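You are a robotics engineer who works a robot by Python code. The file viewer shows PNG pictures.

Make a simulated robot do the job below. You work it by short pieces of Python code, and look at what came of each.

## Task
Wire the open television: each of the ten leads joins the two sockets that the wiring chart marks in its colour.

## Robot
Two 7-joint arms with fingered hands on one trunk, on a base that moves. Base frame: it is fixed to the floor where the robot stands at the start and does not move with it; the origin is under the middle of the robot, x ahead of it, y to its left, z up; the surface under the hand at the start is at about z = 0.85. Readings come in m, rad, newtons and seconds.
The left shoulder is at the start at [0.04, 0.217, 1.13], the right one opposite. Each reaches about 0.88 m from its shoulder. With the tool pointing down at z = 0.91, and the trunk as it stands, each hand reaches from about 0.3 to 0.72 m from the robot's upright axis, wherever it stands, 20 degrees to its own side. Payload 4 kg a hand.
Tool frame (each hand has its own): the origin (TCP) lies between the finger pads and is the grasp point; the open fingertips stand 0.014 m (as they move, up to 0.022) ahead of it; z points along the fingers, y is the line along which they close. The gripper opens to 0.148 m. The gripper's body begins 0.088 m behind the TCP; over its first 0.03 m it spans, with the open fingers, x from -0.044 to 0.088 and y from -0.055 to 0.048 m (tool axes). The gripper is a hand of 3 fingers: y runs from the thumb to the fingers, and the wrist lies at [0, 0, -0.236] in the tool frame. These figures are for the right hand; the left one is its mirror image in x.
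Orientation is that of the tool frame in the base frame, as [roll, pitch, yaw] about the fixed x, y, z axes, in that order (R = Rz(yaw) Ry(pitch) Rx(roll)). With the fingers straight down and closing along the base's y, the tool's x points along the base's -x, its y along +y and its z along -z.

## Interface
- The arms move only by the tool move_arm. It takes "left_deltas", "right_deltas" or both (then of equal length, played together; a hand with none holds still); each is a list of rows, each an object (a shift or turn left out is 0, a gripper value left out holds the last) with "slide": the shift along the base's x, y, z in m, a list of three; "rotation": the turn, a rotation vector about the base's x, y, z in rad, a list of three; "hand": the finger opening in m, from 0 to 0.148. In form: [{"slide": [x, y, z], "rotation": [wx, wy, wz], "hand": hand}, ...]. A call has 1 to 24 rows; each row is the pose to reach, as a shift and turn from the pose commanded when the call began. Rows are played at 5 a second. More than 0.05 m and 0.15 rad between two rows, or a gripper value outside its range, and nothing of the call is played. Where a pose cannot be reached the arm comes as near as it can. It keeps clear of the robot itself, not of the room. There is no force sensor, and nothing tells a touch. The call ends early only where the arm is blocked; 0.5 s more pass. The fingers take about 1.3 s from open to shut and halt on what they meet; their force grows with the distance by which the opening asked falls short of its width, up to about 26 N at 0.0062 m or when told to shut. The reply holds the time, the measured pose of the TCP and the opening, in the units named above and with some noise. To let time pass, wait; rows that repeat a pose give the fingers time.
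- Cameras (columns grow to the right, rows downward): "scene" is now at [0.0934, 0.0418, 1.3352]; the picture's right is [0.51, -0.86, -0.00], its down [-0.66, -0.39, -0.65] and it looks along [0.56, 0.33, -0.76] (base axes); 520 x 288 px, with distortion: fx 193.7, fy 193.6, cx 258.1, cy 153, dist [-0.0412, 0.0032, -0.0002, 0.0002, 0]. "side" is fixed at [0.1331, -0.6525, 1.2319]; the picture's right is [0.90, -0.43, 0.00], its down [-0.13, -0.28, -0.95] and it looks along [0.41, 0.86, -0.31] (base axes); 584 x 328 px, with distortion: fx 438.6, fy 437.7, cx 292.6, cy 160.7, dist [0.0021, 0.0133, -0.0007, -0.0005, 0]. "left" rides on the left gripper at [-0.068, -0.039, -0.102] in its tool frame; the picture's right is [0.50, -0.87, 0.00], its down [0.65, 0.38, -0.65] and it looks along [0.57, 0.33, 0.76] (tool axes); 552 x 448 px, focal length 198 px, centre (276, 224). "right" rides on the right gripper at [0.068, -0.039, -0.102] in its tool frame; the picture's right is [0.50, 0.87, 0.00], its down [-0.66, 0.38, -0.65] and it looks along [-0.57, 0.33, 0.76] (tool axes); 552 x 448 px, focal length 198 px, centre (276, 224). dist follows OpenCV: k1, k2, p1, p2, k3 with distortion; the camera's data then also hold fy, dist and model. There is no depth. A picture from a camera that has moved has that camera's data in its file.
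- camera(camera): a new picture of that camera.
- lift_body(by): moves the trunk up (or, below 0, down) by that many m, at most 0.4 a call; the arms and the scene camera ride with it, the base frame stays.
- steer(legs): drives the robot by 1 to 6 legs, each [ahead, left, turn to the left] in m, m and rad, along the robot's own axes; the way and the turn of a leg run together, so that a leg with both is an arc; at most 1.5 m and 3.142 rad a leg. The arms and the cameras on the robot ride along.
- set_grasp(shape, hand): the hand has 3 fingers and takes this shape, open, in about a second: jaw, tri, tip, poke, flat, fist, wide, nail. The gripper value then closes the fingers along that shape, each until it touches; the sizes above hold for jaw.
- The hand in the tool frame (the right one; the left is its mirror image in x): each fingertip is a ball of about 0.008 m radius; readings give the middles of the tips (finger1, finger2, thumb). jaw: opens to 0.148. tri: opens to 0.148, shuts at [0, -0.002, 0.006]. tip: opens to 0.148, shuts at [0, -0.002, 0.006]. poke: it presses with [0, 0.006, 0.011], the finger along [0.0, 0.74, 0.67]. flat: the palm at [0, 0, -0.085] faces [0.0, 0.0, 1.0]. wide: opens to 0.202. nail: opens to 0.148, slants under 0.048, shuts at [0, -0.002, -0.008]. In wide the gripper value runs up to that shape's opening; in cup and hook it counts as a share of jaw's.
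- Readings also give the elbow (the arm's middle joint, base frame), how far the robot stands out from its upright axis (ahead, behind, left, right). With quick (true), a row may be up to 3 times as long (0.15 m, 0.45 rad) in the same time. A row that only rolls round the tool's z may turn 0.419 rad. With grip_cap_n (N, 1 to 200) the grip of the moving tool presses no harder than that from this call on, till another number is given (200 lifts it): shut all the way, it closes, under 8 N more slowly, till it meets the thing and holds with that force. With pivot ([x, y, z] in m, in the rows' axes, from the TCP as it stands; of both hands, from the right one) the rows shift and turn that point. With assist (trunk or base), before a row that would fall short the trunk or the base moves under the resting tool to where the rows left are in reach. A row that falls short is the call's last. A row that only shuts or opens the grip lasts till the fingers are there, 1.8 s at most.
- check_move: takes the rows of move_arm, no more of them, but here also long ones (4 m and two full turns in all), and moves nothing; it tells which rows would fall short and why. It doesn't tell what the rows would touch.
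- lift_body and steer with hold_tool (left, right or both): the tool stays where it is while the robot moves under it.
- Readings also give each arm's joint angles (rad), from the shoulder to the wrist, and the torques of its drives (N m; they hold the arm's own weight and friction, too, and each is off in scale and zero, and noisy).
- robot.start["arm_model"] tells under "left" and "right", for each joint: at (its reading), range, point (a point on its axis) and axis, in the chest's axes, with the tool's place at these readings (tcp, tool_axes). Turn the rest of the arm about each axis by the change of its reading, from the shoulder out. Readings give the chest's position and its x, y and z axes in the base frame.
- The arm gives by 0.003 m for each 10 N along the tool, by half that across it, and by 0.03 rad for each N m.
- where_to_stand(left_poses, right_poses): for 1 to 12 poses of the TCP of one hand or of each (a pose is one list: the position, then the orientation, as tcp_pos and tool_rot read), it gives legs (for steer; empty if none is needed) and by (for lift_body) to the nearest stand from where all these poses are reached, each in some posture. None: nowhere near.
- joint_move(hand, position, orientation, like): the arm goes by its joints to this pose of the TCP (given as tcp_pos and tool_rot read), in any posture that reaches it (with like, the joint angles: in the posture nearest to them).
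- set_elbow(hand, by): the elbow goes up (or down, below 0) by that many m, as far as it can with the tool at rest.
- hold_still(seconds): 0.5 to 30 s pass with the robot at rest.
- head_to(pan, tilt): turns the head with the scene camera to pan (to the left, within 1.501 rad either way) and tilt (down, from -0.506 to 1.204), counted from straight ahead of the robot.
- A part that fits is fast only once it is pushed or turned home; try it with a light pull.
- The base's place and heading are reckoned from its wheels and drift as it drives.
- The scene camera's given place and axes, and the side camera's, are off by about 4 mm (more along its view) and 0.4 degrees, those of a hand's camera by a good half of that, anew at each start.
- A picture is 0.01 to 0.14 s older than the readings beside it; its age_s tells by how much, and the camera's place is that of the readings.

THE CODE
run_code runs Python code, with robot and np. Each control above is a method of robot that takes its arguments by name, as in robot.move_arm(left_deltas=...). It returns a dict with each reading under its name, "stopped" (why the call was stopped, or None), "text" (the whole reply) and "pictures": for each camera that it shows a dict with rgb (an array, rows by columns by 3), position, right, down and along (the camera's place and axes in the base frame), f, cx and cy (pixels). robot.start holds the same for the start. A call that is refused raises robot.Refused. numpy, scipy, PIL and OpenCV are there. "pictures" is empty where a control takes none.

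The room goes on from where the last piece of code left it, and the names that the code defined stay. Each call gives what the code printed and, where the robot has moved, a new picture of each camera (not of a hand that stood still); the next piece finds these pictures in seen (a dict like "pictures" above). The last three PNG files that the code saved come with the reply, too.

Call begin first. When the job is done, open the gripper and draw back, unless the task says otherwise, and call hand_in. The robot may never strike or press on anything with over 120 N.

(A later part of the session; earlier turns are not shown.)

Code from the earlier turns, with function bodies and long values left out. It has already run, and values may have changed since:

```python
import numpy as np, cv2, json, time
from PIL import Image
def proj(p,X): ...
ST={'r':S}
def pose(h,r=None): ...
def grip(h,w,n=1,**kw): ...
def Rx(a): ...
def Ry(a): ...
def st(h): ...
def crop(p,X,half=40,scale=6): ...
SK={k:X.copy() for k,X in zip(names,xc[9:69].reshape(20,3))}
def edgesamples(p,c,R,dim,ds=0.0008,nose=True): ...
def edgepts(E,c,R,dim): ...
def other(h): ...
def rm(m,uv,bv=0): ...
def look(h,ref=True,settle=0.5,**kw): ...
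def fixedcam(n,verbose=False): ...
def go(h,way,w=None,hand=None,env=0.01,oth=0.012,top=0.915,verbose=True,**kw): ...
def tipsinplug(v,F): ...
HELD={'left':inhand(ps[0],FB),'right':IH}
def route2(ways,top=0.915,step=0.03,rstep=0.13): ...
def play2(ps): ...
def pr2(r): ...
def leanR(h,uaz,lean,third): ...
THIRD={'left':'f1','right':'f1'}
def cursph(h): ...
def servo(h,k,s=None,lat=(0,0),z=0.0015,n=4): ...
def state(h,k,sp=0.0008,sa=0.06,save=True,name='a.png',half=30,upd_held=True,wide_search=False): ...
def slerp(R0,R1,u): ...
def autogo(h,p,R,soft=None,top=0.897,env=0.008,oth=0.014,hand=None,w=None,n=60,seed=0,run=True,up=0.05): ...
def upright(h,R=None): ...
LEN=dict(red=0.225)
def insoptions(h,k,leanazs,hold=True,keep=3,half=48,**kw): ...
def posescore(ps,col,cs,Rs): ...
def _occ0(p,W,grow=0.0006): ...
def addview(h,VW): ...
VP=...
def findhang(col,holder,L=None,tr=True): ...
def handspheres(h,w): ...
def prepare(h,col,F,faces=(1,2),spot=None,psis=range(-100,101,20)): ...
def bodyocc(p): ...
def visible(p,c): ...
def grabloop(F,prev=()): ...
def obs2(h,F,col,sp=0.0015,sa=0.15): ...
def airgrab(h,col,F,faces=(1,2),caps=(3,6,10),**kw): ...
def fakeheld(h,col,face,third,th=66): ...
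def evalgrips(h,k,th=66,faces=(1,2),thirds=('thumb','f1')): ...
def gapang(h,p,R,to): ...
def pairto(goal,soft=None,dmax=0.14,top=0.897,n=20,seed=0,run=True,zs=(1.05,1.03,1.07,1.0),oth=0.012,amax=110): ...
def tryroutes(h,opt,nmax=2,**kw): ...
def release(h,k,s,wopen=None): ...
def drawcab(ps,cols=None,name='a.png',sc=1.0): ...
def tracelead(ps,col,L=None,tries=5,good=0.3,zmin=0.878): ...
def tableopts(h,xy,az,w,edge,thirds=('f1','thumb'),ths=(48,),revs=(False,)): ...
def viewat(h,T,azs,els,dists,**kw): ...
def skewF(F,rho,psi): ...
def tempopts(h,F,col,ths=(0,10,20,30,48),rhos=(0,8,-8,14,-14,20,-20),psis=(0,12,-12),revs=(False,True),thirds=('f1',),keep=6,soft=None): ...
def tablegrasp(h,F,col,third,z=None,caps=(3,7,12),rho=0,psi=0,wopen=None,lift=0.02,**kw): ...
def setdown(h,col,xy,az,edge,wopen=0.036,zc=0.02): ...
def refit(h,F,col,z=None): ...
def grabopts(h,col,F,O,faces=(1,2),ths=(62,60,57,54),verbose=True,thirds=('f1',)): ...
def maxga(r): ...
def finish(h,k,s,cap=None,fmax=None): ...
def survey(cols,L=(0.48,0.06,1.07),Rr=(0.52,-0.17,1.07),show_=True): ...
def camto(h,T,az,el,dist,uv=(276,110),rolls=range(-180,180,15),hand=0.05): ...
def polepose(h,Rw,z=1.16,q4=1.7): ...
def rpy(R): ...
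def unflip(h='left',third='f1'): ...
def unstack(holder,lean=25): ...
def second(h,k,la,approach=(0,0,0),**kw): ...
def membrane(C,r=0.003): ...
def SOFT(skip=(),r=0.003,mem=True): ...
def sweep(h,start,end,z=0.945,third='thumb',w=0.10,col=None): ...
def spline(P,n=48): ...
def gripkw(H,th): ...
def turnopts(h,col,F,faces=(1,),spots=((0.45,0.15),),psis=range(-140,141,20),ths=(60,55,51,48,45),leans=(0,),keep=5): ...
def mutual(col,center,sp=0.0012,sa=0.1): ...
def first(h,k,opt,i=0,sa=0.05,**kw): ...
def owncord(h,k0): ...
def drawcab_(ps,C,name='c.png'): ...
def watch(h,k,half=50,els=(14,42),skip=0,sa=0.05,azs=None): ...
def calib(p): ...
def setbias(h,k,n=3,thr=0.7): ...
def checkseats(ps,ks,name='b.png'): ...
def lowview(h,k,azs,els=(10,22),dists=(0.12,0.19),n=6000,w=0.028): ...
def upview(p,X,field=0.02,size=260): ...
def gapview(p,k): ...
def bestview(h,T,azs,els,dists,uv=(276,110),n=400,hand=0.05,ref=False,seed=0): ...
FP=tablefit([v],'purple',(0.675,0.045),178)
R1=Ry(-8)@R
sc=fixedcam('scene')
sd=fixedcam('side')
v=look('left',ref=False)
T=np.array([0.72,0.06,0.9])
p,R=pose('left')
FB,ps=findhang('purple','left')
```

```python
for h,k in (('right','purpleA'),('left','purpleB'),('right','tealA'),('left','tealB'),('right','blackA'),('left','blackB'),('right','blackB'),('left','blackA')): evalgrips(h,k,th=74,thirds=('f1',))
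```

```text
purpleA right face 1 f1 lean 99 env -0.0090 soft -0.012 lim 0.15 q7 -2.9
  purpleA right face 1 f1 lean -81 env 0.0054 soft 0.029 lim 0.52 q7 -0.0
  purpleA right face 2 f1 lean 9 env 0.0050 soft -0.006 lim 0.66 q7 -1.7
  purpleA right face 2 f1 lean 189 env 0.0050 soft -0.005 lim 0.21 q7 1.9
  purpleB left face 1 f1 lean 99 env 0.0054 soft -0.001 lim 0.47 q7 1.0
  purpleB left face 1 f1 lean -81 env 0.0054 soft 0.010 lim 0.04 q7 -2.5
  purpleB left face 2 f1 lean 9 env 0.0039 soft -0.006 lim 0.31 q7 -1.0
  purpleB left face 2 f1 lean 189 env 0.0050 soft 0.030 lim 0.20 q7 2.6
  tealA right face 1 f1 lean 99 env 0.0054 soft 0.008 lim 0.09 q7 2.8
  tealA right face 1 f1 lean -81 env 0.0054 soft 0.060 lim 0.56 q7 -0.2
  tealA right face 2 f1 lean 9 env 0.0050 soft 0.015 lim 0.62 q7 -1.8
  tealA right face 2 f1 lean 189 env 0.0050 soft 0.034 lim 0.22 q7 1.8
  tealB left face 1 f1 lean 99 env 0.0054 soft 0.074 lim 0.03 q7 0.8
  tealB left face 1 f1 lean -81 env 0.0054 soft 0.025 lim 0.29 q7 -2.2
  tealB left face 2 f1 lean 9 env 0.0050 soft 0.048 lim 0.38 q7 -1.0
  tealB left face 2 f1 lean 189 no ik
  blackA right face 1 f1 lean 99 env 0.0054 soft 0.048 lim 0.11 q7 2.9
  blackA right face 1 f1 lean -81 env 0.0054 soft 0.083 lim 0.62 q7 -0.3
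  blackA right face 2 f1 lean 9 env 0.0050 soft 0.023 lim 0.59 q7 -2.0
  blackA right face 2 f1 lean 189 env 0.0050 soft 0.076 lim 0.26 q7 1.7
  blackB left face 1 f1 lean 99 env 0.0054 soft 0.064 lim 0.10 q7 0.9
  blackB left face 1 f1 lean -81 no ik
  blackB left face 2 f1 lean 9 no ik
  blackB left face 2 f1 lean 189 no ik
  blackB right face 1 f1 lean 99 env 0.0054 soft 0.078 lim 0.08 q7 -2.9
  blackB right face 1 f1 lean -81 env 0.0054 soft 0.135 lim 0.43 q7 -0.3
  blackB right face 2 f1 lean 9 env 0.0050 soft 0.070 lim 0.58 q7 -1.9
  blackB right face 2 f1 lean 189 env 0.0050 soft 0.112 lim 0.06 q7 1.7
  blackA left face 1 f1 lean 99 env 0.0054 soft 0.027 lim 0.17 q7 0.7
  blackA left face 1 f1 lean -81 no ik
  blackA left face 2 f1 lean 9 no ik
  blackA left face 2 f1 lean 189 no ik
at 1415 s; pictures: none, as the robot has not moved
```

```python
F=airgrab('right','purple',FB,faces=(1,),caps=(3,6,9),ths=(56,53,50))
```

```text
opt face 1 4 f1 cord in the way -0.004
  opt face 1 -176 f1 th 56 cord 0.016 oth 0.029 env 0.059 soft 0.087 lim 0.18
chosen face 1 -176 f1 {'th': 56, 'ac': -0.005, 'uc': -0.0008290974914248548}
autogo right try 0 env 0.074 oth 0.052 [ 2.17 -0.27 -1.81  1.91 -2.13  1.48  2.8 ] 13
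   pre 3 [0.8  0.91 0.68] [-0.7 -0.4  0.3]
   views 3 3 q [0.78 0.85 0.68 0.79 0.88 0.68] lat 0.3 rot 1 1view depth 2.9 moved [ 0.2  0.1 -0.1] err [ 8.9  0.3 -2.3] [ 0.  -0.2  0.6]
   views 2 3 q [0.82 0.59 0.77 0.84 0.7 ] lat 0.2 rot 3 1view depth 2.9 moved [ 0.3  0.4 -0.3] err [ 0.6 -0.3 -0.4] [-0.4  0.4 -0.6]
   cap 3 w 0.0098 r [14.4 11.8  9. ] z [4.9 5.  4.2]
   cap 6 w 0.0076 r [10.2 11.7  7.9] z [4.1 6.2 4.6]
   cap 9 w 0.0073 r [ 9.5 11.   7.9] z [2.6 5.  4.6]
c [0.4569 0.1787 0.9732] a [-0.061  0.031 -0.998] Y [-0.993 -0.099  0.058] q [0.48 0.23] sd [0.7 0.8 0.6 3.1 2.2 4.2] s [2. 2.]
   w 0.0072 tips [[3.7, 13.2, -3.0], [-2.8, 1.2, 8.1], [-2.7, 1.8, -9.1]] r [ 9.5 10.9  7.9] theta 52
at 1429 s; pictures: scene, right, side, a.png
```

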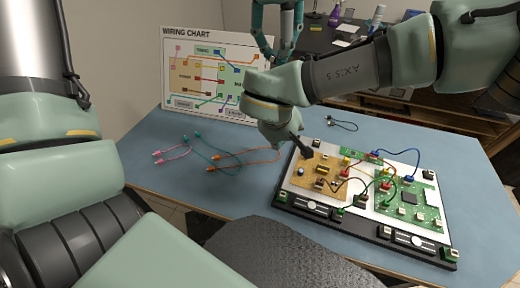

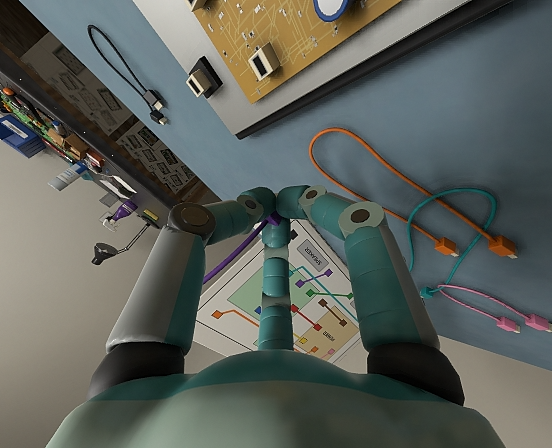

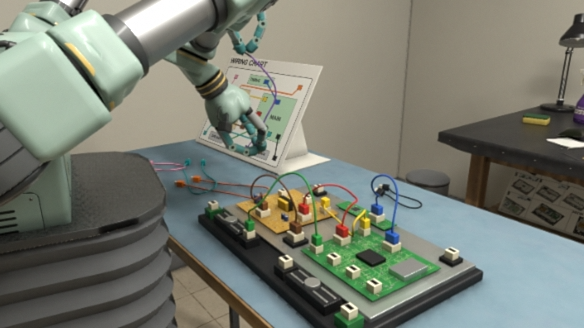

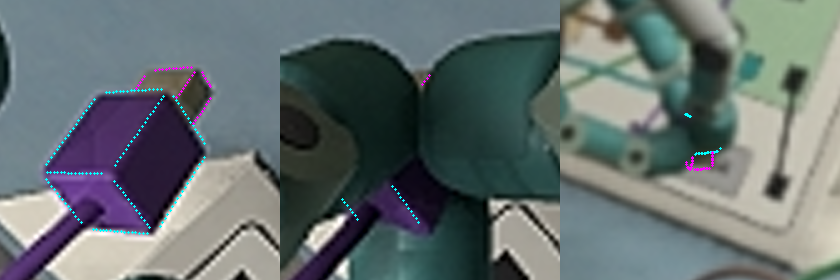

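```python
def swap(col,newholder='right',spot=(0.45,0.11,1.155)):
    g=newholder; o=other(g); HELD[g]=fakeheld(g,col,ST['grab'][4],THIRD[g],75)[0]; pg,Rg=pose(g); p,R=pose(o); Rl=Rx(-25)@upright(o); sp=np.array(spot)
    go(o,[(pg+[0.01,0.07,0.15],slerp(R,Rl,0.6))],step=0.015,rstep=0.09,oth=0.008,verbose=False)
    go(g,[(pg+[0,-0.01,0.02],leanR(g,-90,25,THIRD[g]))],step=0.015,rstep=0.08,oth=0.008,verbose=False)
    go(o,[(pg+[0.0,0.11,0.07],Rl)],step=0.015,rstep=0.09,oth=0.008,verbose=False)
    r=route2({g:[(sp+[0,0,-0.06],leanR(g,-90,12,THIRD[g])),(sp,leanR(g,-90,0,THIRD[g]))],o:[(sp+[0,0.105,-0.11],Rl),(sp+[-0.005,0.075,-0.125],Rx(-35)@upright(o))]},step=0.015,rstep=0.09); pr2(r)
    if not r['ok'] or r['oth']<0.012: raise RuntimeError('swap route')
    play2(r['ps']); print(ST['r']['left_width'],ST['r']['right_width'])
    grip(o,0.05); HELD[o]=None; p,R=pose(o); go(o,[(p-R[:,2]*0.05+[0,0.02,0],R)],step=0.015,verbose=False)
    autogo(o,sp+[-0.01,0.135,-0.11],VP[o][1],soft=SOFT(),hand=0.05)
swap('purple')
FB,ps=findhang('purple','right')
op=grabopts('left','purple',FB,cursph('right'),ths=(58,55,51,48,45))
```

```text
route2 True None {'left': np.float64(0.105), 'right': np.float64(0.081)} oth 0.019 dist 0.146 {'left': [2.11, 1.0, -2.0, 1.92, -1.2, 1.26, -2.07], 'right': [2.29, -0.14, -1.84, 1.1, -1.42, 1.96, -0.0]}
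0.0094 0.0073
autogo left try 0 env 0.145 oth 0.050 [ 2.38  1.04 -2.28  1.9  -1.18  1.32 -0.21] 16
c [0.4723 0.1754 0.9804] a [-0.074  0.401 -0.913] Y [ 0.995  0.087 -0.043] q [0.74 0.8 ] sd [0.4 0.4 0.6 0.9 0.8 0.9] s [69. 69. 70.]
vox 0.57 Z az -86 rel [ 0.022  0.063 -0.175]
cord cost 0.57 len 0.217 [[1.0, -3.0, 7.0], [6.0, -16.0, 39.0], [13.0, -32.0, 80.0], [15.0, -42.0, 106.0], [11.0, -42.0, 129.0], [-1.0, -36.0, 157.0], [-13.0, -35.0, 180.0], [-20.0, -47.0, 183.0]]
  opt face 1 5 f1 th 55 cord 0.010 oth -0.022 env 0.065 soft 0.124 lim 0.11
  opt face 1 -175 f1 th 58 cord 0.013 oth -0.003 env 0.070 soft 0.110 lim 0.27
  opt face 2 94 f1 th 55 cord 0.008 oth 0.003 env 0.081 soft 0.137 lim 0.37
at 1450 s; pictures: scene, right, left, side, a.png
```

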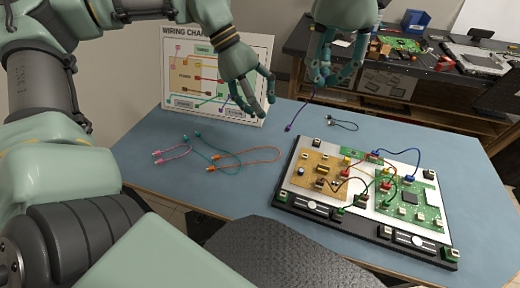

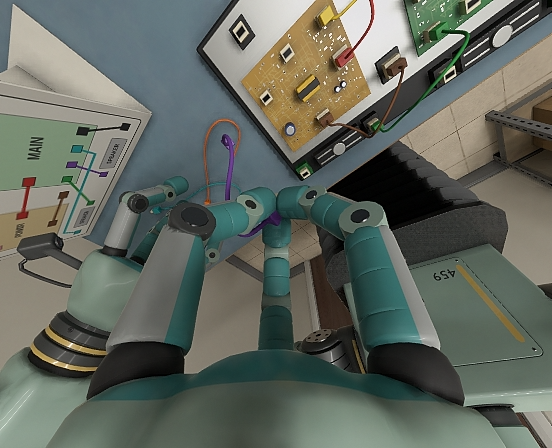

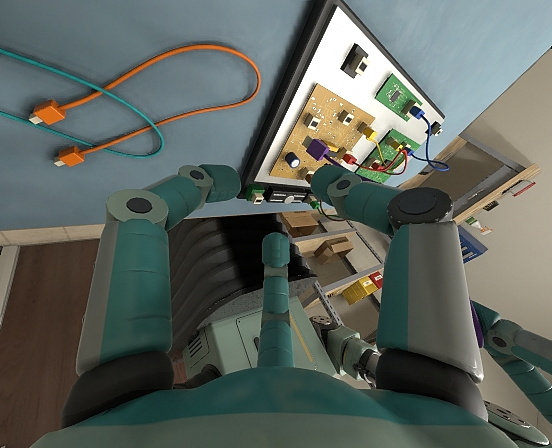

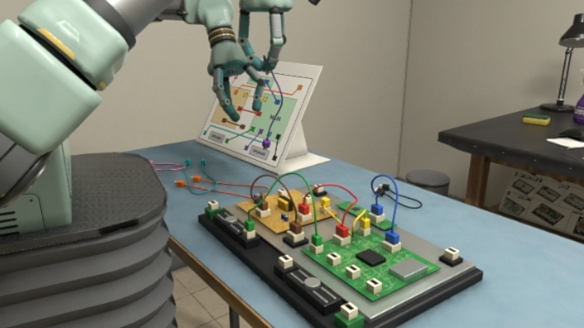

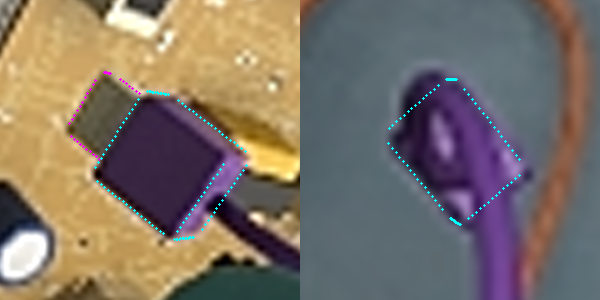

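```python
F=airgrab('left','purple',FB,faces=(2,),caps=(3,6,10),ths=(48,))
```

```text
opt face 2 94 f1 th 48 cord 0.021 oth 0.033 env 0.084 soft 0.140 lim 0.39
chosen face 2 94 f1 {'th': 48, 'ac': -0.0055, 'uc': 0.0015}
autogo left try 0 env 0.108 oth 0.052 [ 2.23  0.89 -2.22  1.82 -1.34  1.4  -0.14] 2
   pre 3 [0.78 0.62 0.48] [-0.1 -0.1  0.1]
   views 3 3 q [0.72 0.73 0.49 0.8  0.66 0.51] lat 0.1 rot 3 1view depth 3.7 moved [-0.1 -0.1 -0.1] err [ -0.5 -10.1  -4.2] [ 0.1 -0.6 -0.8]
   views 3 3 q [0.7  0.44 0.45 0.77 0.63 0.47] lat 0.1 rot 3 1view depth 2.1 moved [ 0. -0. -0.] err [ 0.3 -0.4  1.3] [-0.  -0.8  1.9]
   views 3 3 q [0.67 0.48 0.52 0.76 0.62 0.48] lat 0.3 rot 1 1view depth 2.7 moved [-0.2 -0.1 -0.1] err [-0.4 -0.3 -1.1] [0.6 0.3 0.2]
   views 3 3 q [0.64 0.47 0.5  0.76 0.58 0.46] lat 0.2 rot 1 1view depth 3.0 moved [0.2 0.  0. ] err [ 0.1 -0.3  0.6] [ 0.   0.6 -0. ]
   cap 3 w 0.0142 r [ 6.  13.8 18.1] z [4.4 5.7 5.2]
   cap 6 w 0.0129 r [ 4.4 11.7 17. ] z [4.8 5.5 4.8]
   cap 10 w 0.0122 r [ 4.  11.5 17.2] z [4.5 5.2 5.8]
c [0.4743 0.1735 0.9798] a [-0.031  0.14  -0.99 ] Y [-0.999  0.032  0.036] q [0.73 0.69] sd [0.4 0.5 0.4 0.6 1.  1.5] s [27. 27.]
   w 0.0119 tips [[-0.4, 3.7, 12.2], [-3.6, 13.1, 3.0], [-5.4, -12.5, 3.1]] r [ 4.  11.5 16.9] theta 65
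at 1464 s; pictures: scene, left, side, a.png
```

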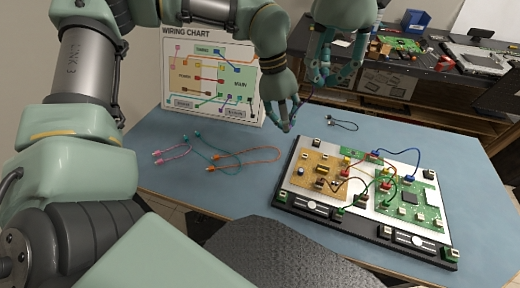

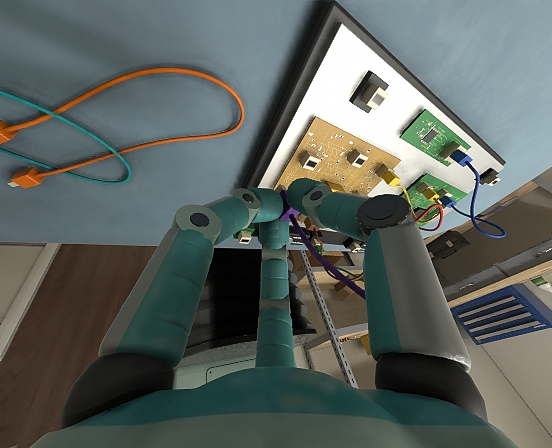

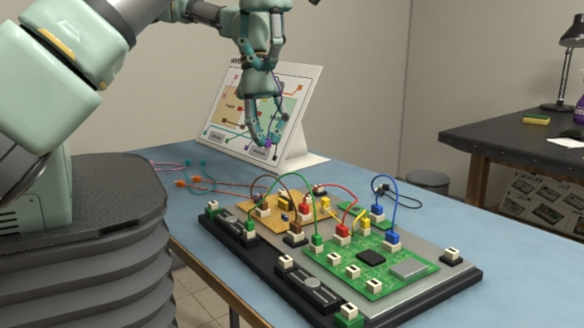

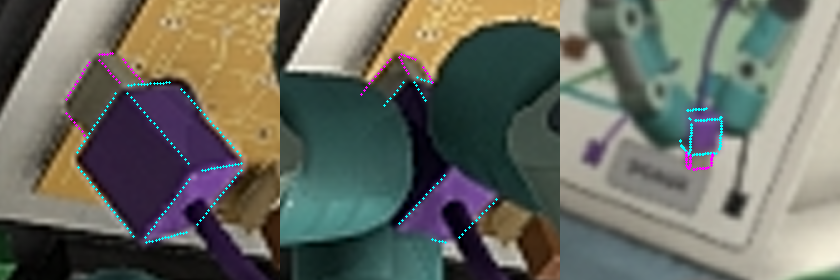

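```python
unstack('right'); mutual('purple',[0.45,0.12,1.04],sp=0.0015,sa=0.1)
IO=insoptions('left','purpleB',[189],els=(15,40),keep=3,half=58,dmax=0.13)
IO2=insoptions('right','purpleA',[-81],els=(15,40),keep=3,half=58,dmax=0.13)
```

```text
route right ok True env 0.098 oth 0.036 lim 0.67 [ 1.91  0.27 -1.69  1.62 -1.47  1.31  0.35] 11
169 mutual candidates
route2 True None {'left': np.float64(0.087), 'right': np.float64(0.1)} oth 0.033 dist 0.104 {'left': [2.18, 0.62, -2.07, 1.65, -1.26, 1.68, -0.95], 'right': [2.04, 0.26, -1.77, 2.1, -2.1, 1.17, 1.8]}
0.0095 0.0069
left q [0.58 0.59] [139, 75] [21. 21. 21.] tips [[-2.6, 2.3, 12.0], [-3.4, 12.0, 5.1], [-4.7, -13.1, 2.2]] theta 65 moved [ 0.5 -0.2  0.7] [-1.5  0.4  0.2]
right q [0.73 0.53] [90, 43] [13. 13. 14.] tips [[1.7, 13.2, -0.9], [-1.9, -1.2, 8.8], [-1.0, 0.4, -7.6]] theta 67 moved [ 0.8  1.  -2.4] [1.4 2.4 7.4]
lean 189 env 0.0096 lim 0.04 soft 0.036 [ 1.94 -0.33 -1.86  1.86 -2.16  1.69  2.97]
     0.16 [ 0.3904 -0.2389  0.9267] [ 1.68  0.86 -1.89  1.56 -1.4   2.01 -1.89] {'camaz': -33, 'el': 30, 'dist': 0.179, 'az': -81, 'uaz': -32, 'lean': 46, 'roll': -17, 'uv': [213.0, 66.0], 'pen': 0.0}
     0.163 [ 0.3777 -0.2495  0.9372] [ 1.76  0.97 -1.92  1.69 -1.36  1.88 -1.73] {'camaz': -42, 'el': 34, 'dist': 0.188, 'az': -88, 'uaz': -39, 'lean': 42, 'roll': -19, 'uv': [212.0, 50.0], 'pen': 0.0}
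     0.163 [ 0.4215 -0.2169  0.9277] [ 1.66  0.57 -1.94  1.25 -1.67  2.42 -2.56] {'camaz': -9, 'el': 31, 'dist': 0.173, 'az': -59, 'uaz': -11, 'lean': 50, 'roll': -23, 'uv': [239.0, 72.0], 'pen': 0.0}
lean -81 env 0.0053 lim 0.55 soft 0.030 [ 1.87  0.82 -2.02  1.92 -1.46  1.23 -0.14]
     0.158 [ 0.3241 -0.1486  0.9283] [ 2.22 -0.2  -2.04  2.23 -2.27  0.86  2.28] {'camaz': 132, 'el': 39, 'dist': 0.184, 'az': 175, 'uaz': 130, 'lean': 28, 'roll': 22, 'uv': [380.0, 63.0], 'pen': 0.0}
     0.163 [ 0.3342 -0.1538  0.9287] [ 2.23 -0.2  -2.05  2.14 -2.08  0.78  2.31] {'camaz': 131, 'el': 39, 'dist': 0.18, 'az': 177, 'uaz': 129, 'lean': 25, 'roll': 10, 'uv': [385.0, 93.0], 'pen': 0.0}
     0.163 [ 0.3235 -0.1296  0.9263] [ 2.22 -0.14 -2.07  2.26 -2.23  0.8   2.24] {'camaz': 126, 'el': 37, 'dist': 0.191, 'az': 166, 'uaz': 125, 'lean': 26, 'roll': 17, 'uv': [396.0, 83.0], 'pen': 0.0}
at 1470 s; pictures: scene, right, left, side, a.png
```

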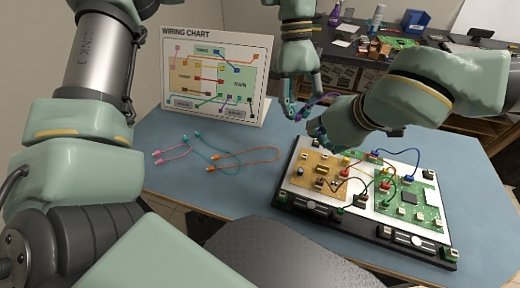

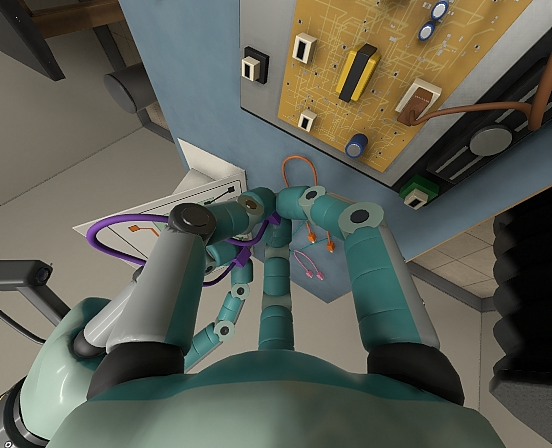

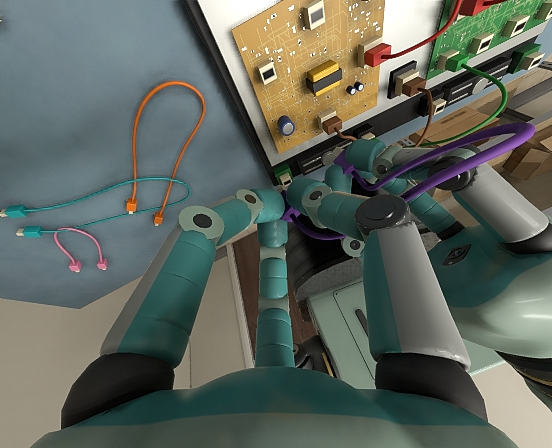

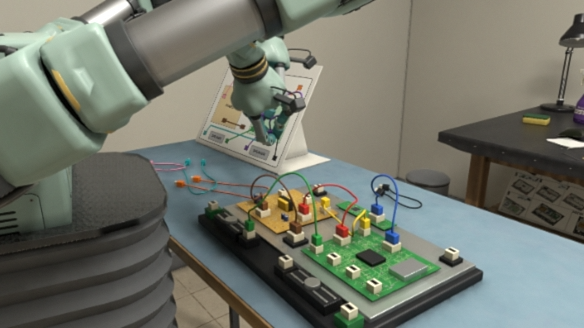

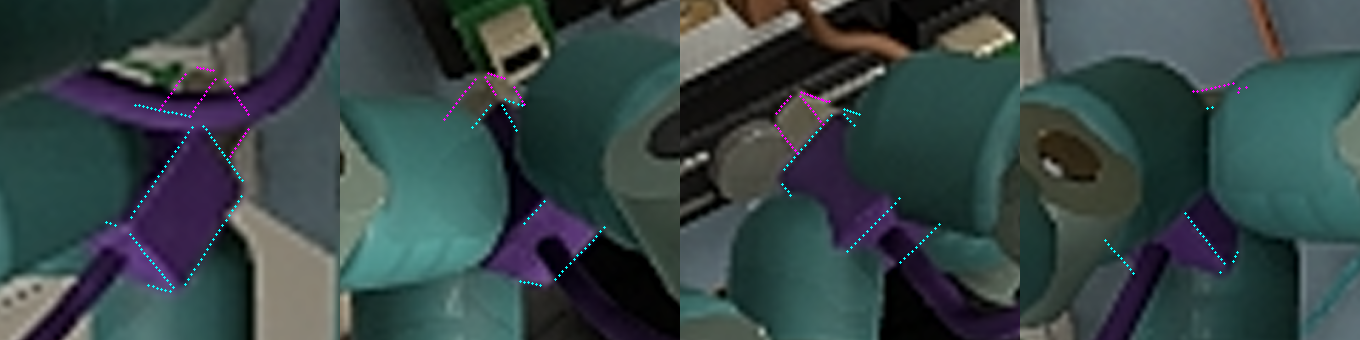

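```python
def rehang(col,g='right',spot=(0.45,0.11,1.155),uaz=None,ths=(58,55,51,48,45)):
    o=other(g); sp=np.array(spot); sg=1 if o=='left' else -1; uaz=-90*sg if uaz is None else uaz
    r=route2({g:[(sp+[0,0,-0.06],leanR(g,uaz,12,THIRD[g])),(sp,leanR(g,uaz,0,THIRD[g]))],o:[(sp+[0,sg*0.105,-0.11],leanR(o,sg*90,30,THIRD[o])),(sp+[0,sg*0.06,-0.15],leanR(o,sg*90,40,THIRD[o]))]},step=0.015,rstep=0.09); pr2(r)
    if not r['ok'] or r['oth']<0.012 or maxga(r)>110: raise RuntimeError('rehang route')
    play2(r['ps']); print(ST['r']['left_width'],ST['r']['right_width'])
    grip(o,0.05); HELD[o]=None; p,R=pose(o); go(o,[(p+[0,sg*0.06,0.02],R)],step=0.015,verbose=False)
    autogo(o,sp+[-0.01,sg*0.135,-0.11],VP[o][1],soft=SOFT(),hand=0.05)
    FB,ps=findhang(col,g); grabopts(o,col,FB,cursph(g),ths=ths); return FB
FB=rehang('purple')
```

```text
route2 True None {'left': np.float64(0.076), 'right': np.float64(0.104)} oth 0.037 dist 0.162 {'left': [2.02, 1.01, -2.01, 1.93, -1.13, 1.12, -0.18], 'right': [2.3, -0.15, -1.86, 1.1, -1.39, 1.95, -0.01]}
0.0091 0.0067
autogo left try 0 env 0.128 oth 0.109 [ 2.25  1.08 -2.08  1.9  -1.29  1.41 -0.17] 2
c [0.4702 0.1705 0.9836] a [ 0.162 -0.134 -0.978] Y [ 0.704 -0.678  0.21 ] q [0.69 0.77] sd [0.4 0.5 0.6 0.9 0.6 1.2] s [90. 90. 90.]
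vox 0.76 Z az -134 rel [ 0.019  0.06  -0.171]
cord cost 0.58 len 0.214 [[-1.0, 1.0, 8.0], [-3.0, -1.0, 27.0], [0.0, -12.0, 49.0], [10.0, -28.0, 75.0], [14.0, -38.0, 109.0], [5.0, -34.0, 147.0], [-9.0, -32.0, 176.0], [-18.0, -43.0, 182.0]]
  opt face 1 136 f1 th 58 cord 0.012 oth 0.087 env 0.069 soft 0.131 lim 0.14
  opt face 2 46 f1 th 58 cord 0.008 oth 0.072 env 0.072 soft 0.143 lim 0.59
at 1482 s; pictures: scene, right, left, side, a.png
```

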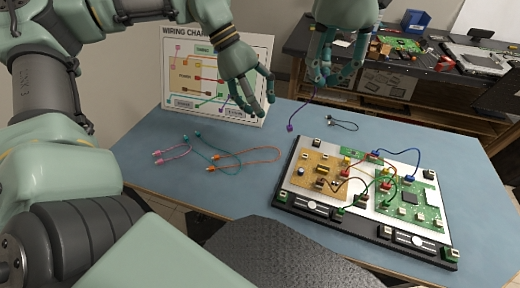

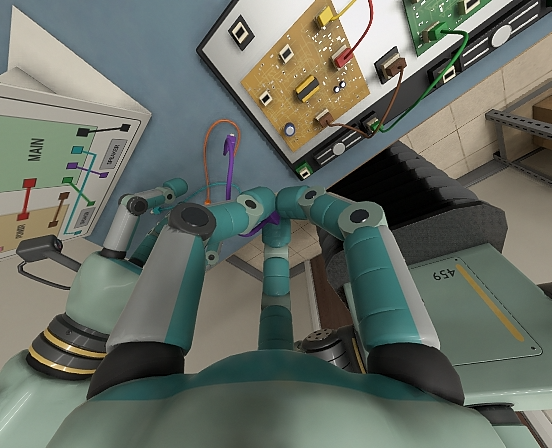

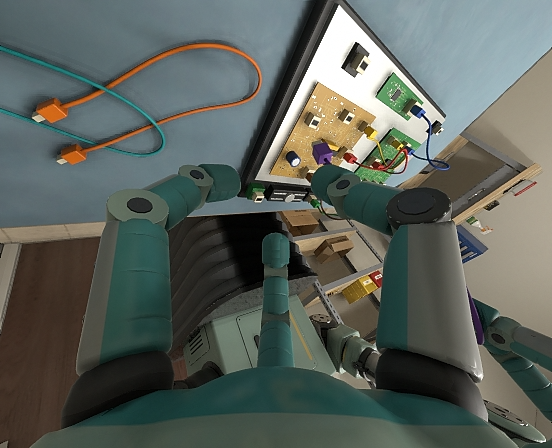

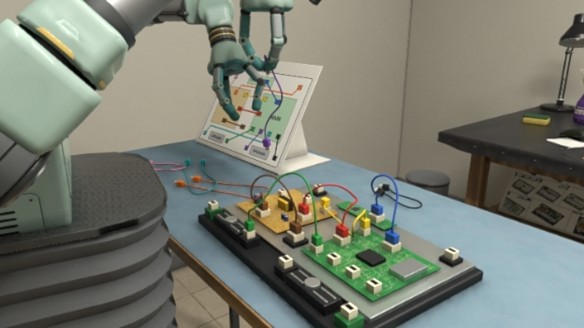

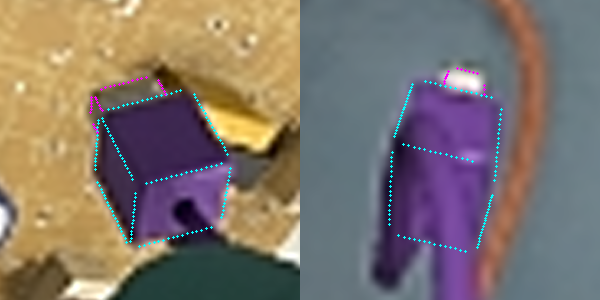

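```python
F=airgrab('left','purple',FB,faces=(1,),caps=(3,6,10),ths=(58,55))
```

```text
opt face 1 136 f1 th 58 cord 0.012 oth 0.087 env 0.069 soft 0.131 lim 0.14
chosen face 1 136 f1 {'th': 58, 'ac': -0.005, 'uc': -0.001983278384602297}
autogo left try 0 env 0.110 oth 0.054 [ 2.23  1.31 -2.15  2.46 -2.01  0.91  1.3 ] 6
   pre 3 [0.79 0.68 0.64] [ 1.4 -1.1  0.2]
   views 3 3 q [0.74 0.69 0.63 0.79 0.67 0.63] lat 0.4 rot 2 1view depth 4.5 moved [-0.  -0.1 -0.1] err [ 6.5 -6.9 -2.2] [ 0.3 -0.  -0. ]
   views 3 3 q [0.73 0.64 0.66 0.8  0.68 0.63] lat 0.1 rot 3 1view depth 4.9 moved [ 0.1 -0.1  0.1] err [ 0.9 -0.1 -0.9] [-0.2  0.7  0.5]
   views 2 3 q [0.79 0.62 0.8  0.65 0.62] lat 0.6 rot 3 1view depth 5.1 moved [ 0.1  0.  -0.2] err [-0.1 -0.5  1.3] [ 0.3 -0.4 -0.6]
   views 3 3 q [0.74 0.7  0.68 0.79 0.68 0.63] lat 0.4 rot 4 1view depth 4.7 moved [-0.1  0.1  0.1] err [-0.9 -0.1 -0.3] [-0.   0.   0.2]
   cap 3 w 0.0098 r [ 9.4 13.  14.6] z [4.5 6.  5.6]
   cap 6 w 0.0093 r [ 8.4 13.  14.6] z [5.4 6.  5.6]
   cap 10 w 0.0096 r [ 7.3 12.1 13.2] z [4.5 6.1 6.3]
c [0.4736 0.169  0.9835] a [ 0.337 -0.307 -0.89 ] Y [ 0.543 -0.709  0.451] q [0.6  0.88 0.72] sd [0.3 0.4 0.4 1.3 1.1 1.6] s [38. 38.]
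   w 0.0091 tips [[-1.8, -11.4, 0.4], [-3.7, 1.9, 10.9], [-3.6, 3.3, -10.5]] r [ 7.3 12.1 13.2] theta 75
at 1497 s; pictures: scene, left, side, a.png
```

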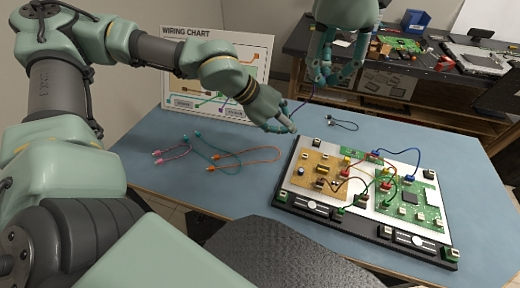

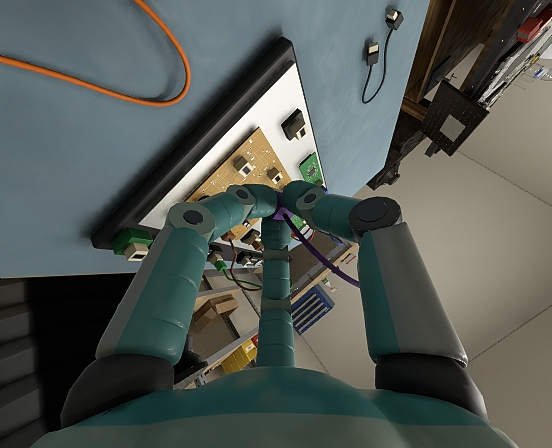

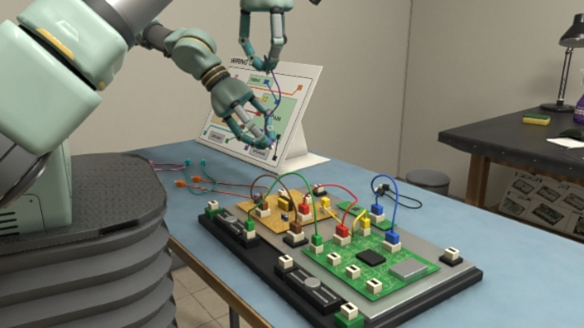

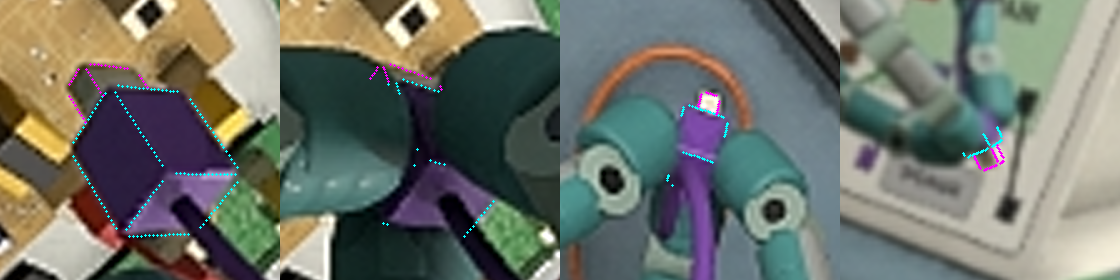

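```python
unstack('right'); mutual('purple',[0.45,0.10,1.05],sp=0.0012,sa=0.06)
IO=insoptions('left','purpleB',[99],els=(15,40),keep=3,half=58,dmax=0.13)
IO2=insoptions('right','purpleA',[-81],els=(15,40),keep=3,half=58,dmax=0.13)
```

```text
route right ok True env 0.097 oth 0.072 lim 0.61 [ 1.88  0.2  -1.71  1.38 -1.38  1.47 -0.17] 11
149 mutual candidates
route2 True None {'left': np.float64(0.086), 'right': np.float64(0.116)} oth 0.031 dist 0.102 {'left': [2.34, 0.68, -2.08, 2.13, -1.57, 1.24, 1.13], 'right': [1.81, 0.24, -1.61, 1.32, -1.23, 1.68, -0.63]}
0.0097 0.0067
left q [0.59 0.63] [108, 87] [54. 54. 54.] tips [[0.4, -12.4, 1.1], [-4.0, 1.7, 11.1], [-4.9, 2.5, -10.8]] theta 73 moved [-0.2 -0.1  0.1] [-0.6  0.2 -1.9]
right q [0.76 0.36] [111, 45] [23. 23. 23.] tips [[2.4, 11.8, -1.0], [-1.3, -2.2, 8.3], [-1.1, 1.3, -9.2]] theta 59 moved [-0.   1.8  0.4] [-8.6  3.2  7.9]
lean 99 env 0.0066 lim 0.40 soft -0.001 [ 1.95 -0.   -1.96  1.92 -1.68  0.96  1.22]
     0.151 [ 0.3227 -0.2393  0.9301] [ 1.58  1.31 -1.67  2.11 -1.34  1.48 -0.99] {'camaz': -71, 'el': 32, 'dist': 0.186, 'az': -116, 'uaz': -67, 'lean': 42, 'roll': -16, 'uv': [197.0, 54.0], 'pen': 0.0}
     0.153 [ 0.3204 -0.2166  0.9262] [ 1.62  1.31 -1.69  2.25 -1.43  1.31 -0.68] {'camaz': -73, 'el': 36, 'dist': 0.173, 'az': -123, 'uaz': -76, 'lean': 37, 'roll': -19, 'uv': [207.0, 80.0], 'pen': 0.0}
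     0.154 [ 0.3102 -0.2271  0.9323] [ 1.65  1.36 -1.7   2.29 -1.45  1.34 -0.69] {'camaz': -79, 'el': 37, 'dist': 0.183, 'az': -124, 'uaz': -77, 'lean': 36, 'roll': -21, 'uv': [199.0, 59.0], 'pen': 0.0}
lean -81 env 0.0046 lim 0.62 soft 0.030 [ 1.67  0.93 -1.79  1.9  -1.47  1.28 -0.08]
     0.15 [ 0.328  -0.1274  0.9283] [ 2.05 -0.03 -1.97  2.27 -2.29  0.97  1.91] {'camaz': 122, 'el': 39, 'dist': 0.184, 'az': 164, 'uaz': 120, 'lean': 28, 'roll': 22, 'uv': [380.0, 63.0], 'pen': 0.0}
     0.155 [ 0.3309 -0.1086  0.9263] [ 2.03  0.04 -1.98  2.28 -2.21  0.92  1.81] {'camaz': 116, 'el': 37, 'dist': 0.191, 'az': 155, 'uaz': 115, 'lean': 26, 'roll': 17, 'uv': [396.0, 83.0], 'pen': 0.0}
     0.155 [ 0.3371 -0.1343  0.9287] [ 2.04 -0.04 -1.95  2.18 -2.13  0.95  1.94] {'camaz': 121, 'el': 39, 'dist': 0.18, 'az': 166, 'uaz': 119, 'lean': 25, 'roll': 10, 'uv': [385.0, 93.0], 'pen': 0.0}
at 1502 s; pictures: scene, right, left, side, a.png
```

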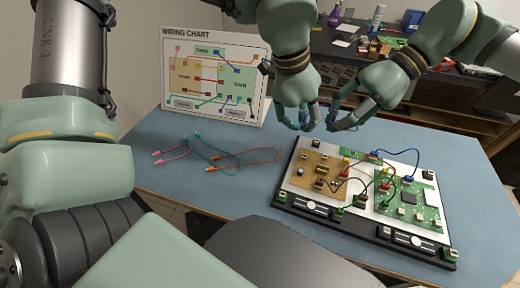

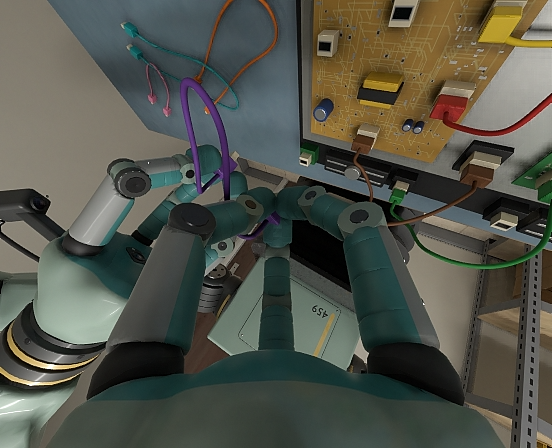

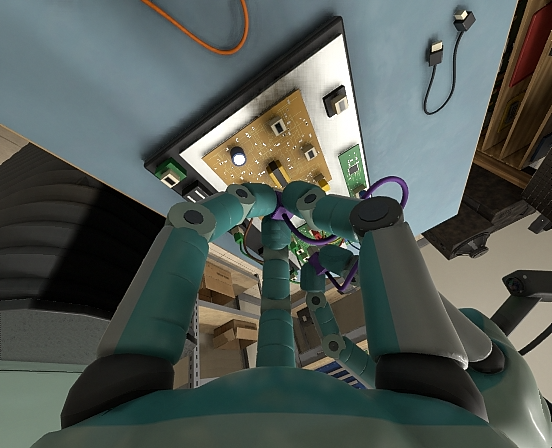

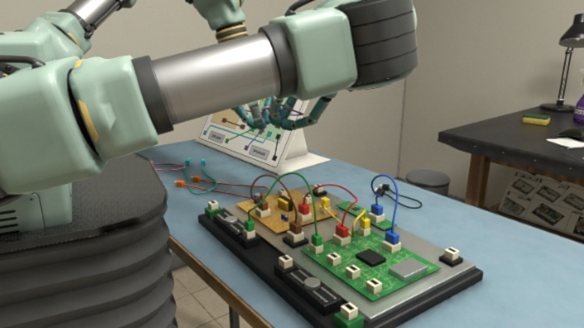

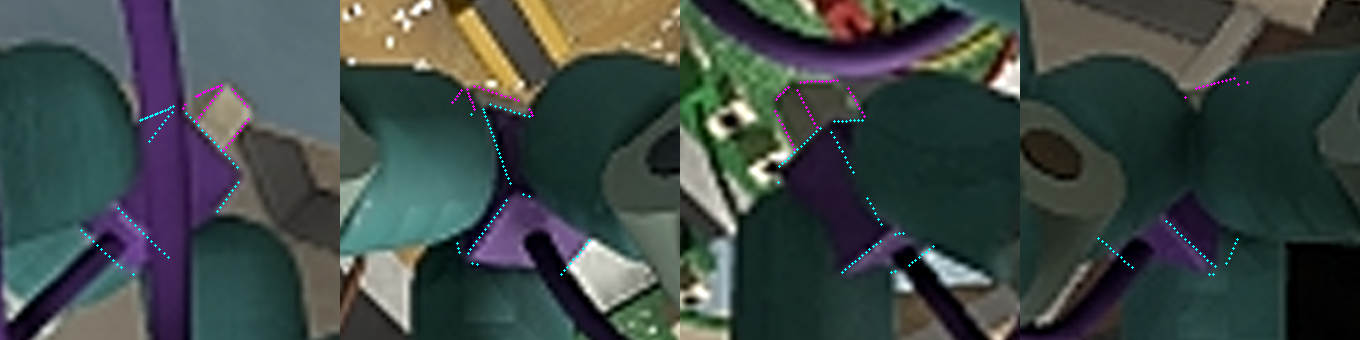

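```python
s=first('right','purpleA',IO2[-81],zs=(1.07,1.06,1.08,1.09),sa=0.08)
```

```text
route2 True None {'left': np.float64(0.023), 'right': np.float64(0.008)} oth 0.034 dist 0.122 {'left': [2.07, -0.04, -1.98, 2.27, -2.29, 0.94, 1.93], 'right': [1.7, 0.93, -1.78, 1.9, -1.46, 1.3, -0.08]}
soft 0.029 gapang 73 n 25
{'camaz': 122, 'el': 39, 'dist': 0.184, 'az': 164, 'uaz': 120, 'lean': 28, 'roll': 22, 'uv': [380.0, 63.0], 'pen': 0.0} w 0.0087 0.0058
tip [1.5 3.6 4.3] tilt [0.4 6.5] yaw -4.2 q [0.56 0.61] [107, 38] ref 1 3 slip [-0.1  1.  -0. ] [ 6.5  0.8 -4.6] tz 24.2 F [ 0.4  0.6 -1.3]
tip [ 0.3 -0.7  1.8] tilt [0.9 0.5] yaw -2.7 q [0.55 0.66] [105, 38] ref 1 3 slip [-0.5 -0.2 -0.2] [-0.7 -0.6 -1.7] tz 22.7 F [ 0.7  0.9 -2.8]
tip [-0.6  1.   1.3] tilt [3.2 0.9] yaw 0.4 q [0.52 0.57] [108, 42] ref 1 3 slip [-0.6  0.1 -0.1] [ 1.1 -3.2  1.1] tz 22.1 F [-0.4  0.9 -2.8]
tip [0.4 0.1 1.8] tilt [ 3.5 -1.9] yaw -0.6 q [0.47 0.47] [114, 53] ref 1 3 slip [-0.7  0.2  0.2] [-1.3 -3.  -1. ] tz 22.3 F [-0.1  0.5 -2.6]
Traceback (most recent call last):
  File "code216", line 2, in <module>
    s=first('right','purpleA',IO2[-81],zs=(1.07,1.06,1.08,1.09),sa=0.08)
  File "code190", line 4, in first
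    s=state(h,k,sp=0.0012,sa=sa,wide_search=True,save=False); return servo(h,k,s)
                                                                     ~~~~~^^^^^^^
  File "code62", line 27, in servo
    if s['F']['q'][0]<0.5: raise RuntimeError('poor fit')
                           ^^^^^^^^^^^^^^^^^^^^^^^^^^^^^^
RuntimeError: poor fit
at 1514 s; pictures: scene, right, left, side
```

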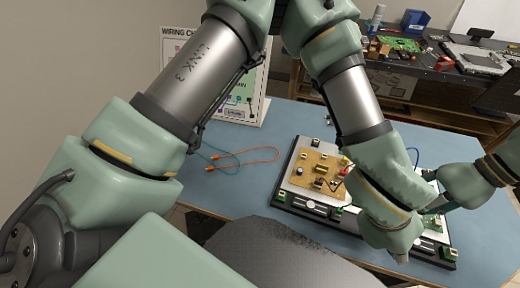

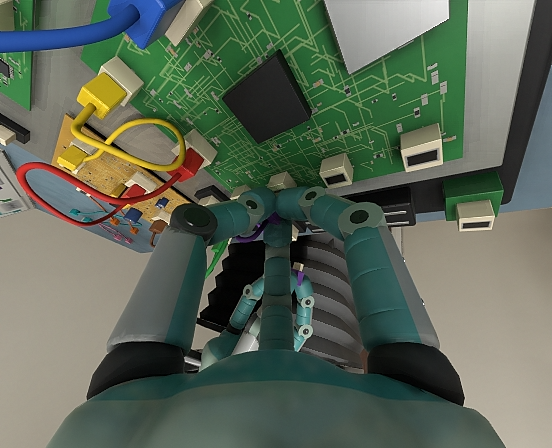

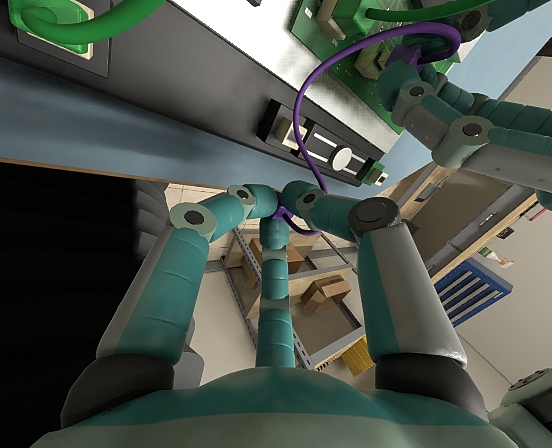

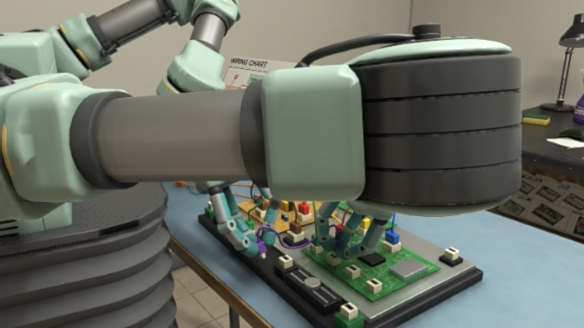

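```python
def bright(im,g=0.55): return (255*(im/255.)**g).astype(np.uint8)
s=state('right','purpleA',sp=0.001,sa=0.08,wide_search=True)
a=np.array(Image.open('a.png')); u=upview(s['o'],SK['purpleA']+[0,0,0.012],0.022,400); Image.fromarray(bright(np.hstack([a,u]))).save('a.png'); print(tipsinplug(s['v'],s['F']),ST['r']['left_width'],ST['r']['right_width'])
```

```text
tip [-0.1  1.6  3. ] tilt [-3.1 -1.9] yaw -0.6 q [0.51 0.42] [130, 36] ref 1 3 slip [1.2 1.7 1.1] [-1.   6.5 -0.3] tz 22.4 F [ 0.4  2.5 -3.8]
[[2.6, 14.6, -2.8], [-0.9, 2.2, 8.5], [-0.1, 2.9, -9.7]] 0.0087 0.0058
at 1514 s; pictures: scene, side, a.png
```

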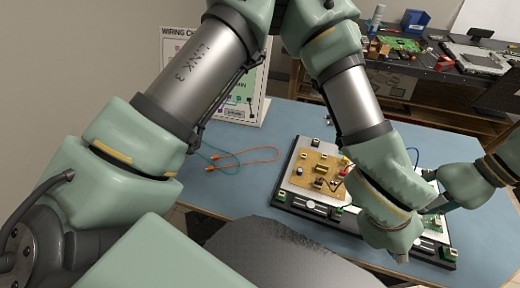

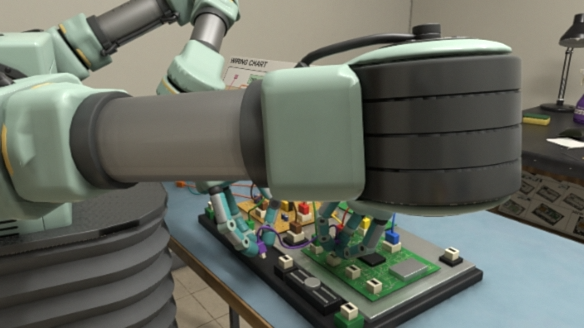

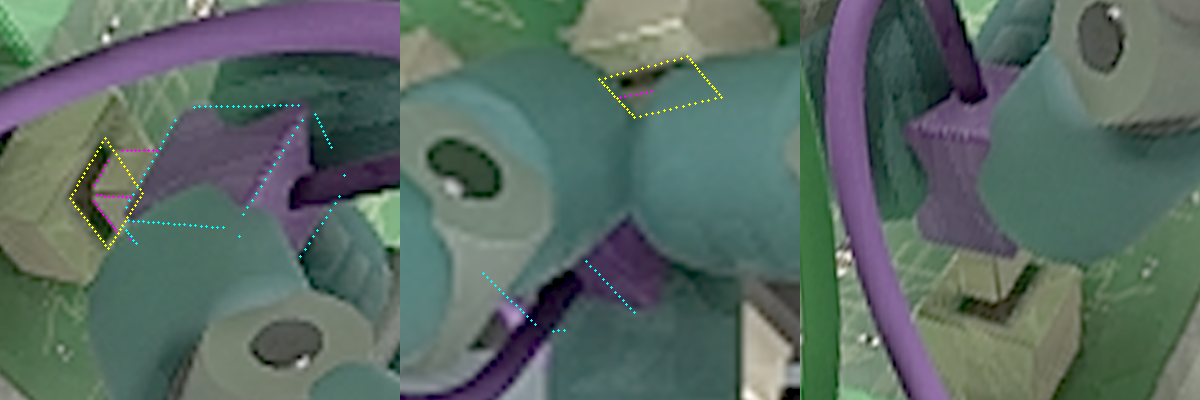

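```python
im=s['o']['rgb']; uv=proj(s['o'],s['pt']+s['v']['tips']@s['Rt'].T); print([im[int(v),int(u)].tolist() for u,v in uv], s['v']['rgb'][200,255],s['v']['rgb'][200,290],s['v']['rgb'][235,277])
```

```text
[[37, 64, 58], [28, 55, 45], [35, 22, 44]] [52 74 64] [39 77 73] [26 47 44]
at 1514 s; pictures: none, as the robot has not moved
```

```python
FC={'on':True}
def fcol(p):
    if '_fc' not in p:
        im=cv2.GaussianBlur(p['rgb'],(3,3),0.6); hsv=cv2.cvtColor(im.astype(np.float32)/255,cv2.COLOR_RGB2HSV); p['_fc']=((hsv[...,0]>145)&(hsv[...,0]<195)&(hsv[...,1]>0.22)).astype(np.float32)
    return p['_fc']
_es0=edgesamples if not hasattr(edgesamples,'wrapped') else _es0
def edgesamples(p,c,R,dim,ds=0.0008,nose=True):
    E=_es0(p,c,R,dim,ds,nose)
    if len(E) and FC['on'] and 'h' in p:
        W=edgepts(E,c,R,dim); uv=proj(p,W); t=proj(p,W+R.T[E[:,4].astype(int)]*1e-4)-uv; t/=np.linalg.norm(t,axis=1)[:,None]+1e-12; n=np.stack([-t[:,1],t[:,0]],1); m=fcol(p)
        hid=(rm(m,(uv+1.2*n)[None])[0]>0.5)&(rm(m,(uv-1.2*n)[None])[0]>0.5)&_occ0(p,W,0.004); E=E[~hid]
    return E
edgesamples.wrapped=True
def bshow(name='b.png'): Image.fromarray(bright(np.array(Image.open(name)))).save(name)
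for i in range(2): s=state('right','purpleA',sp=0.001,sa=0.08,wide_search=(i==0),save=False)
s=servo('right','purpleA',s); bshow()
```

```text
tip [-0.2  1.5  3. ] tilt [-3.3 -1.9] yaw -1.2 q [0.65 0.41] [91, 34] ref 1 3 slip [ 0.1 -0.   0.1] [-0.1  0.1 -0.7] tz 22.4 F [ 0.2  1.2 -3.6]
tip [-0.4  1.3  3.1] tilt [-4.3 -2.2] yaw -1.5 q [0.59 0.31] [90, 32] ref 1 3 slip [-0.1 -0.1  0.2] [-0.5  1.  -0.2] tz 22.3 F [ 0.2  2.  -3.6]
tip [ 1.  -2.7 -0.6] tilt [-1.3 -1. ] yaw -1.5 q [0.59 0.83] [69, 18] ref 1 3 slip [ 1.  -1.6 -1.9] [-0.8  0.4 -1. ] tz 20.4 F [ 0.8  1.8 -3. ]
tip [ 0.5 -0.4  1.2] tilt [0.1 1.1] yaw 0.1 q [0.67 0.75] [88, 28] ref 1 3 slip [-0.3  0.   0.1] [ 1.7 -0.2  0.7] tz 22.1 F [ 0.   0.2 -3. ]
tip [0.1 0.3 1.9] tilt [0.3 0.1] yaw -0.4 q [0.72 0.61] [88, 28] ref 1 3 slip [ 0.1 -0.1 -0. ] [-1.  -0.4 -0.6] tz 22.8 F [ 0.3  0.6 -2. ]
[[1.0, 12.6, -2.8], [-2.5, 1.3, 7.8], [-1.8, 0.8, -9.3]]
at 1519 s; pictures: scene, right, side, b.png
```

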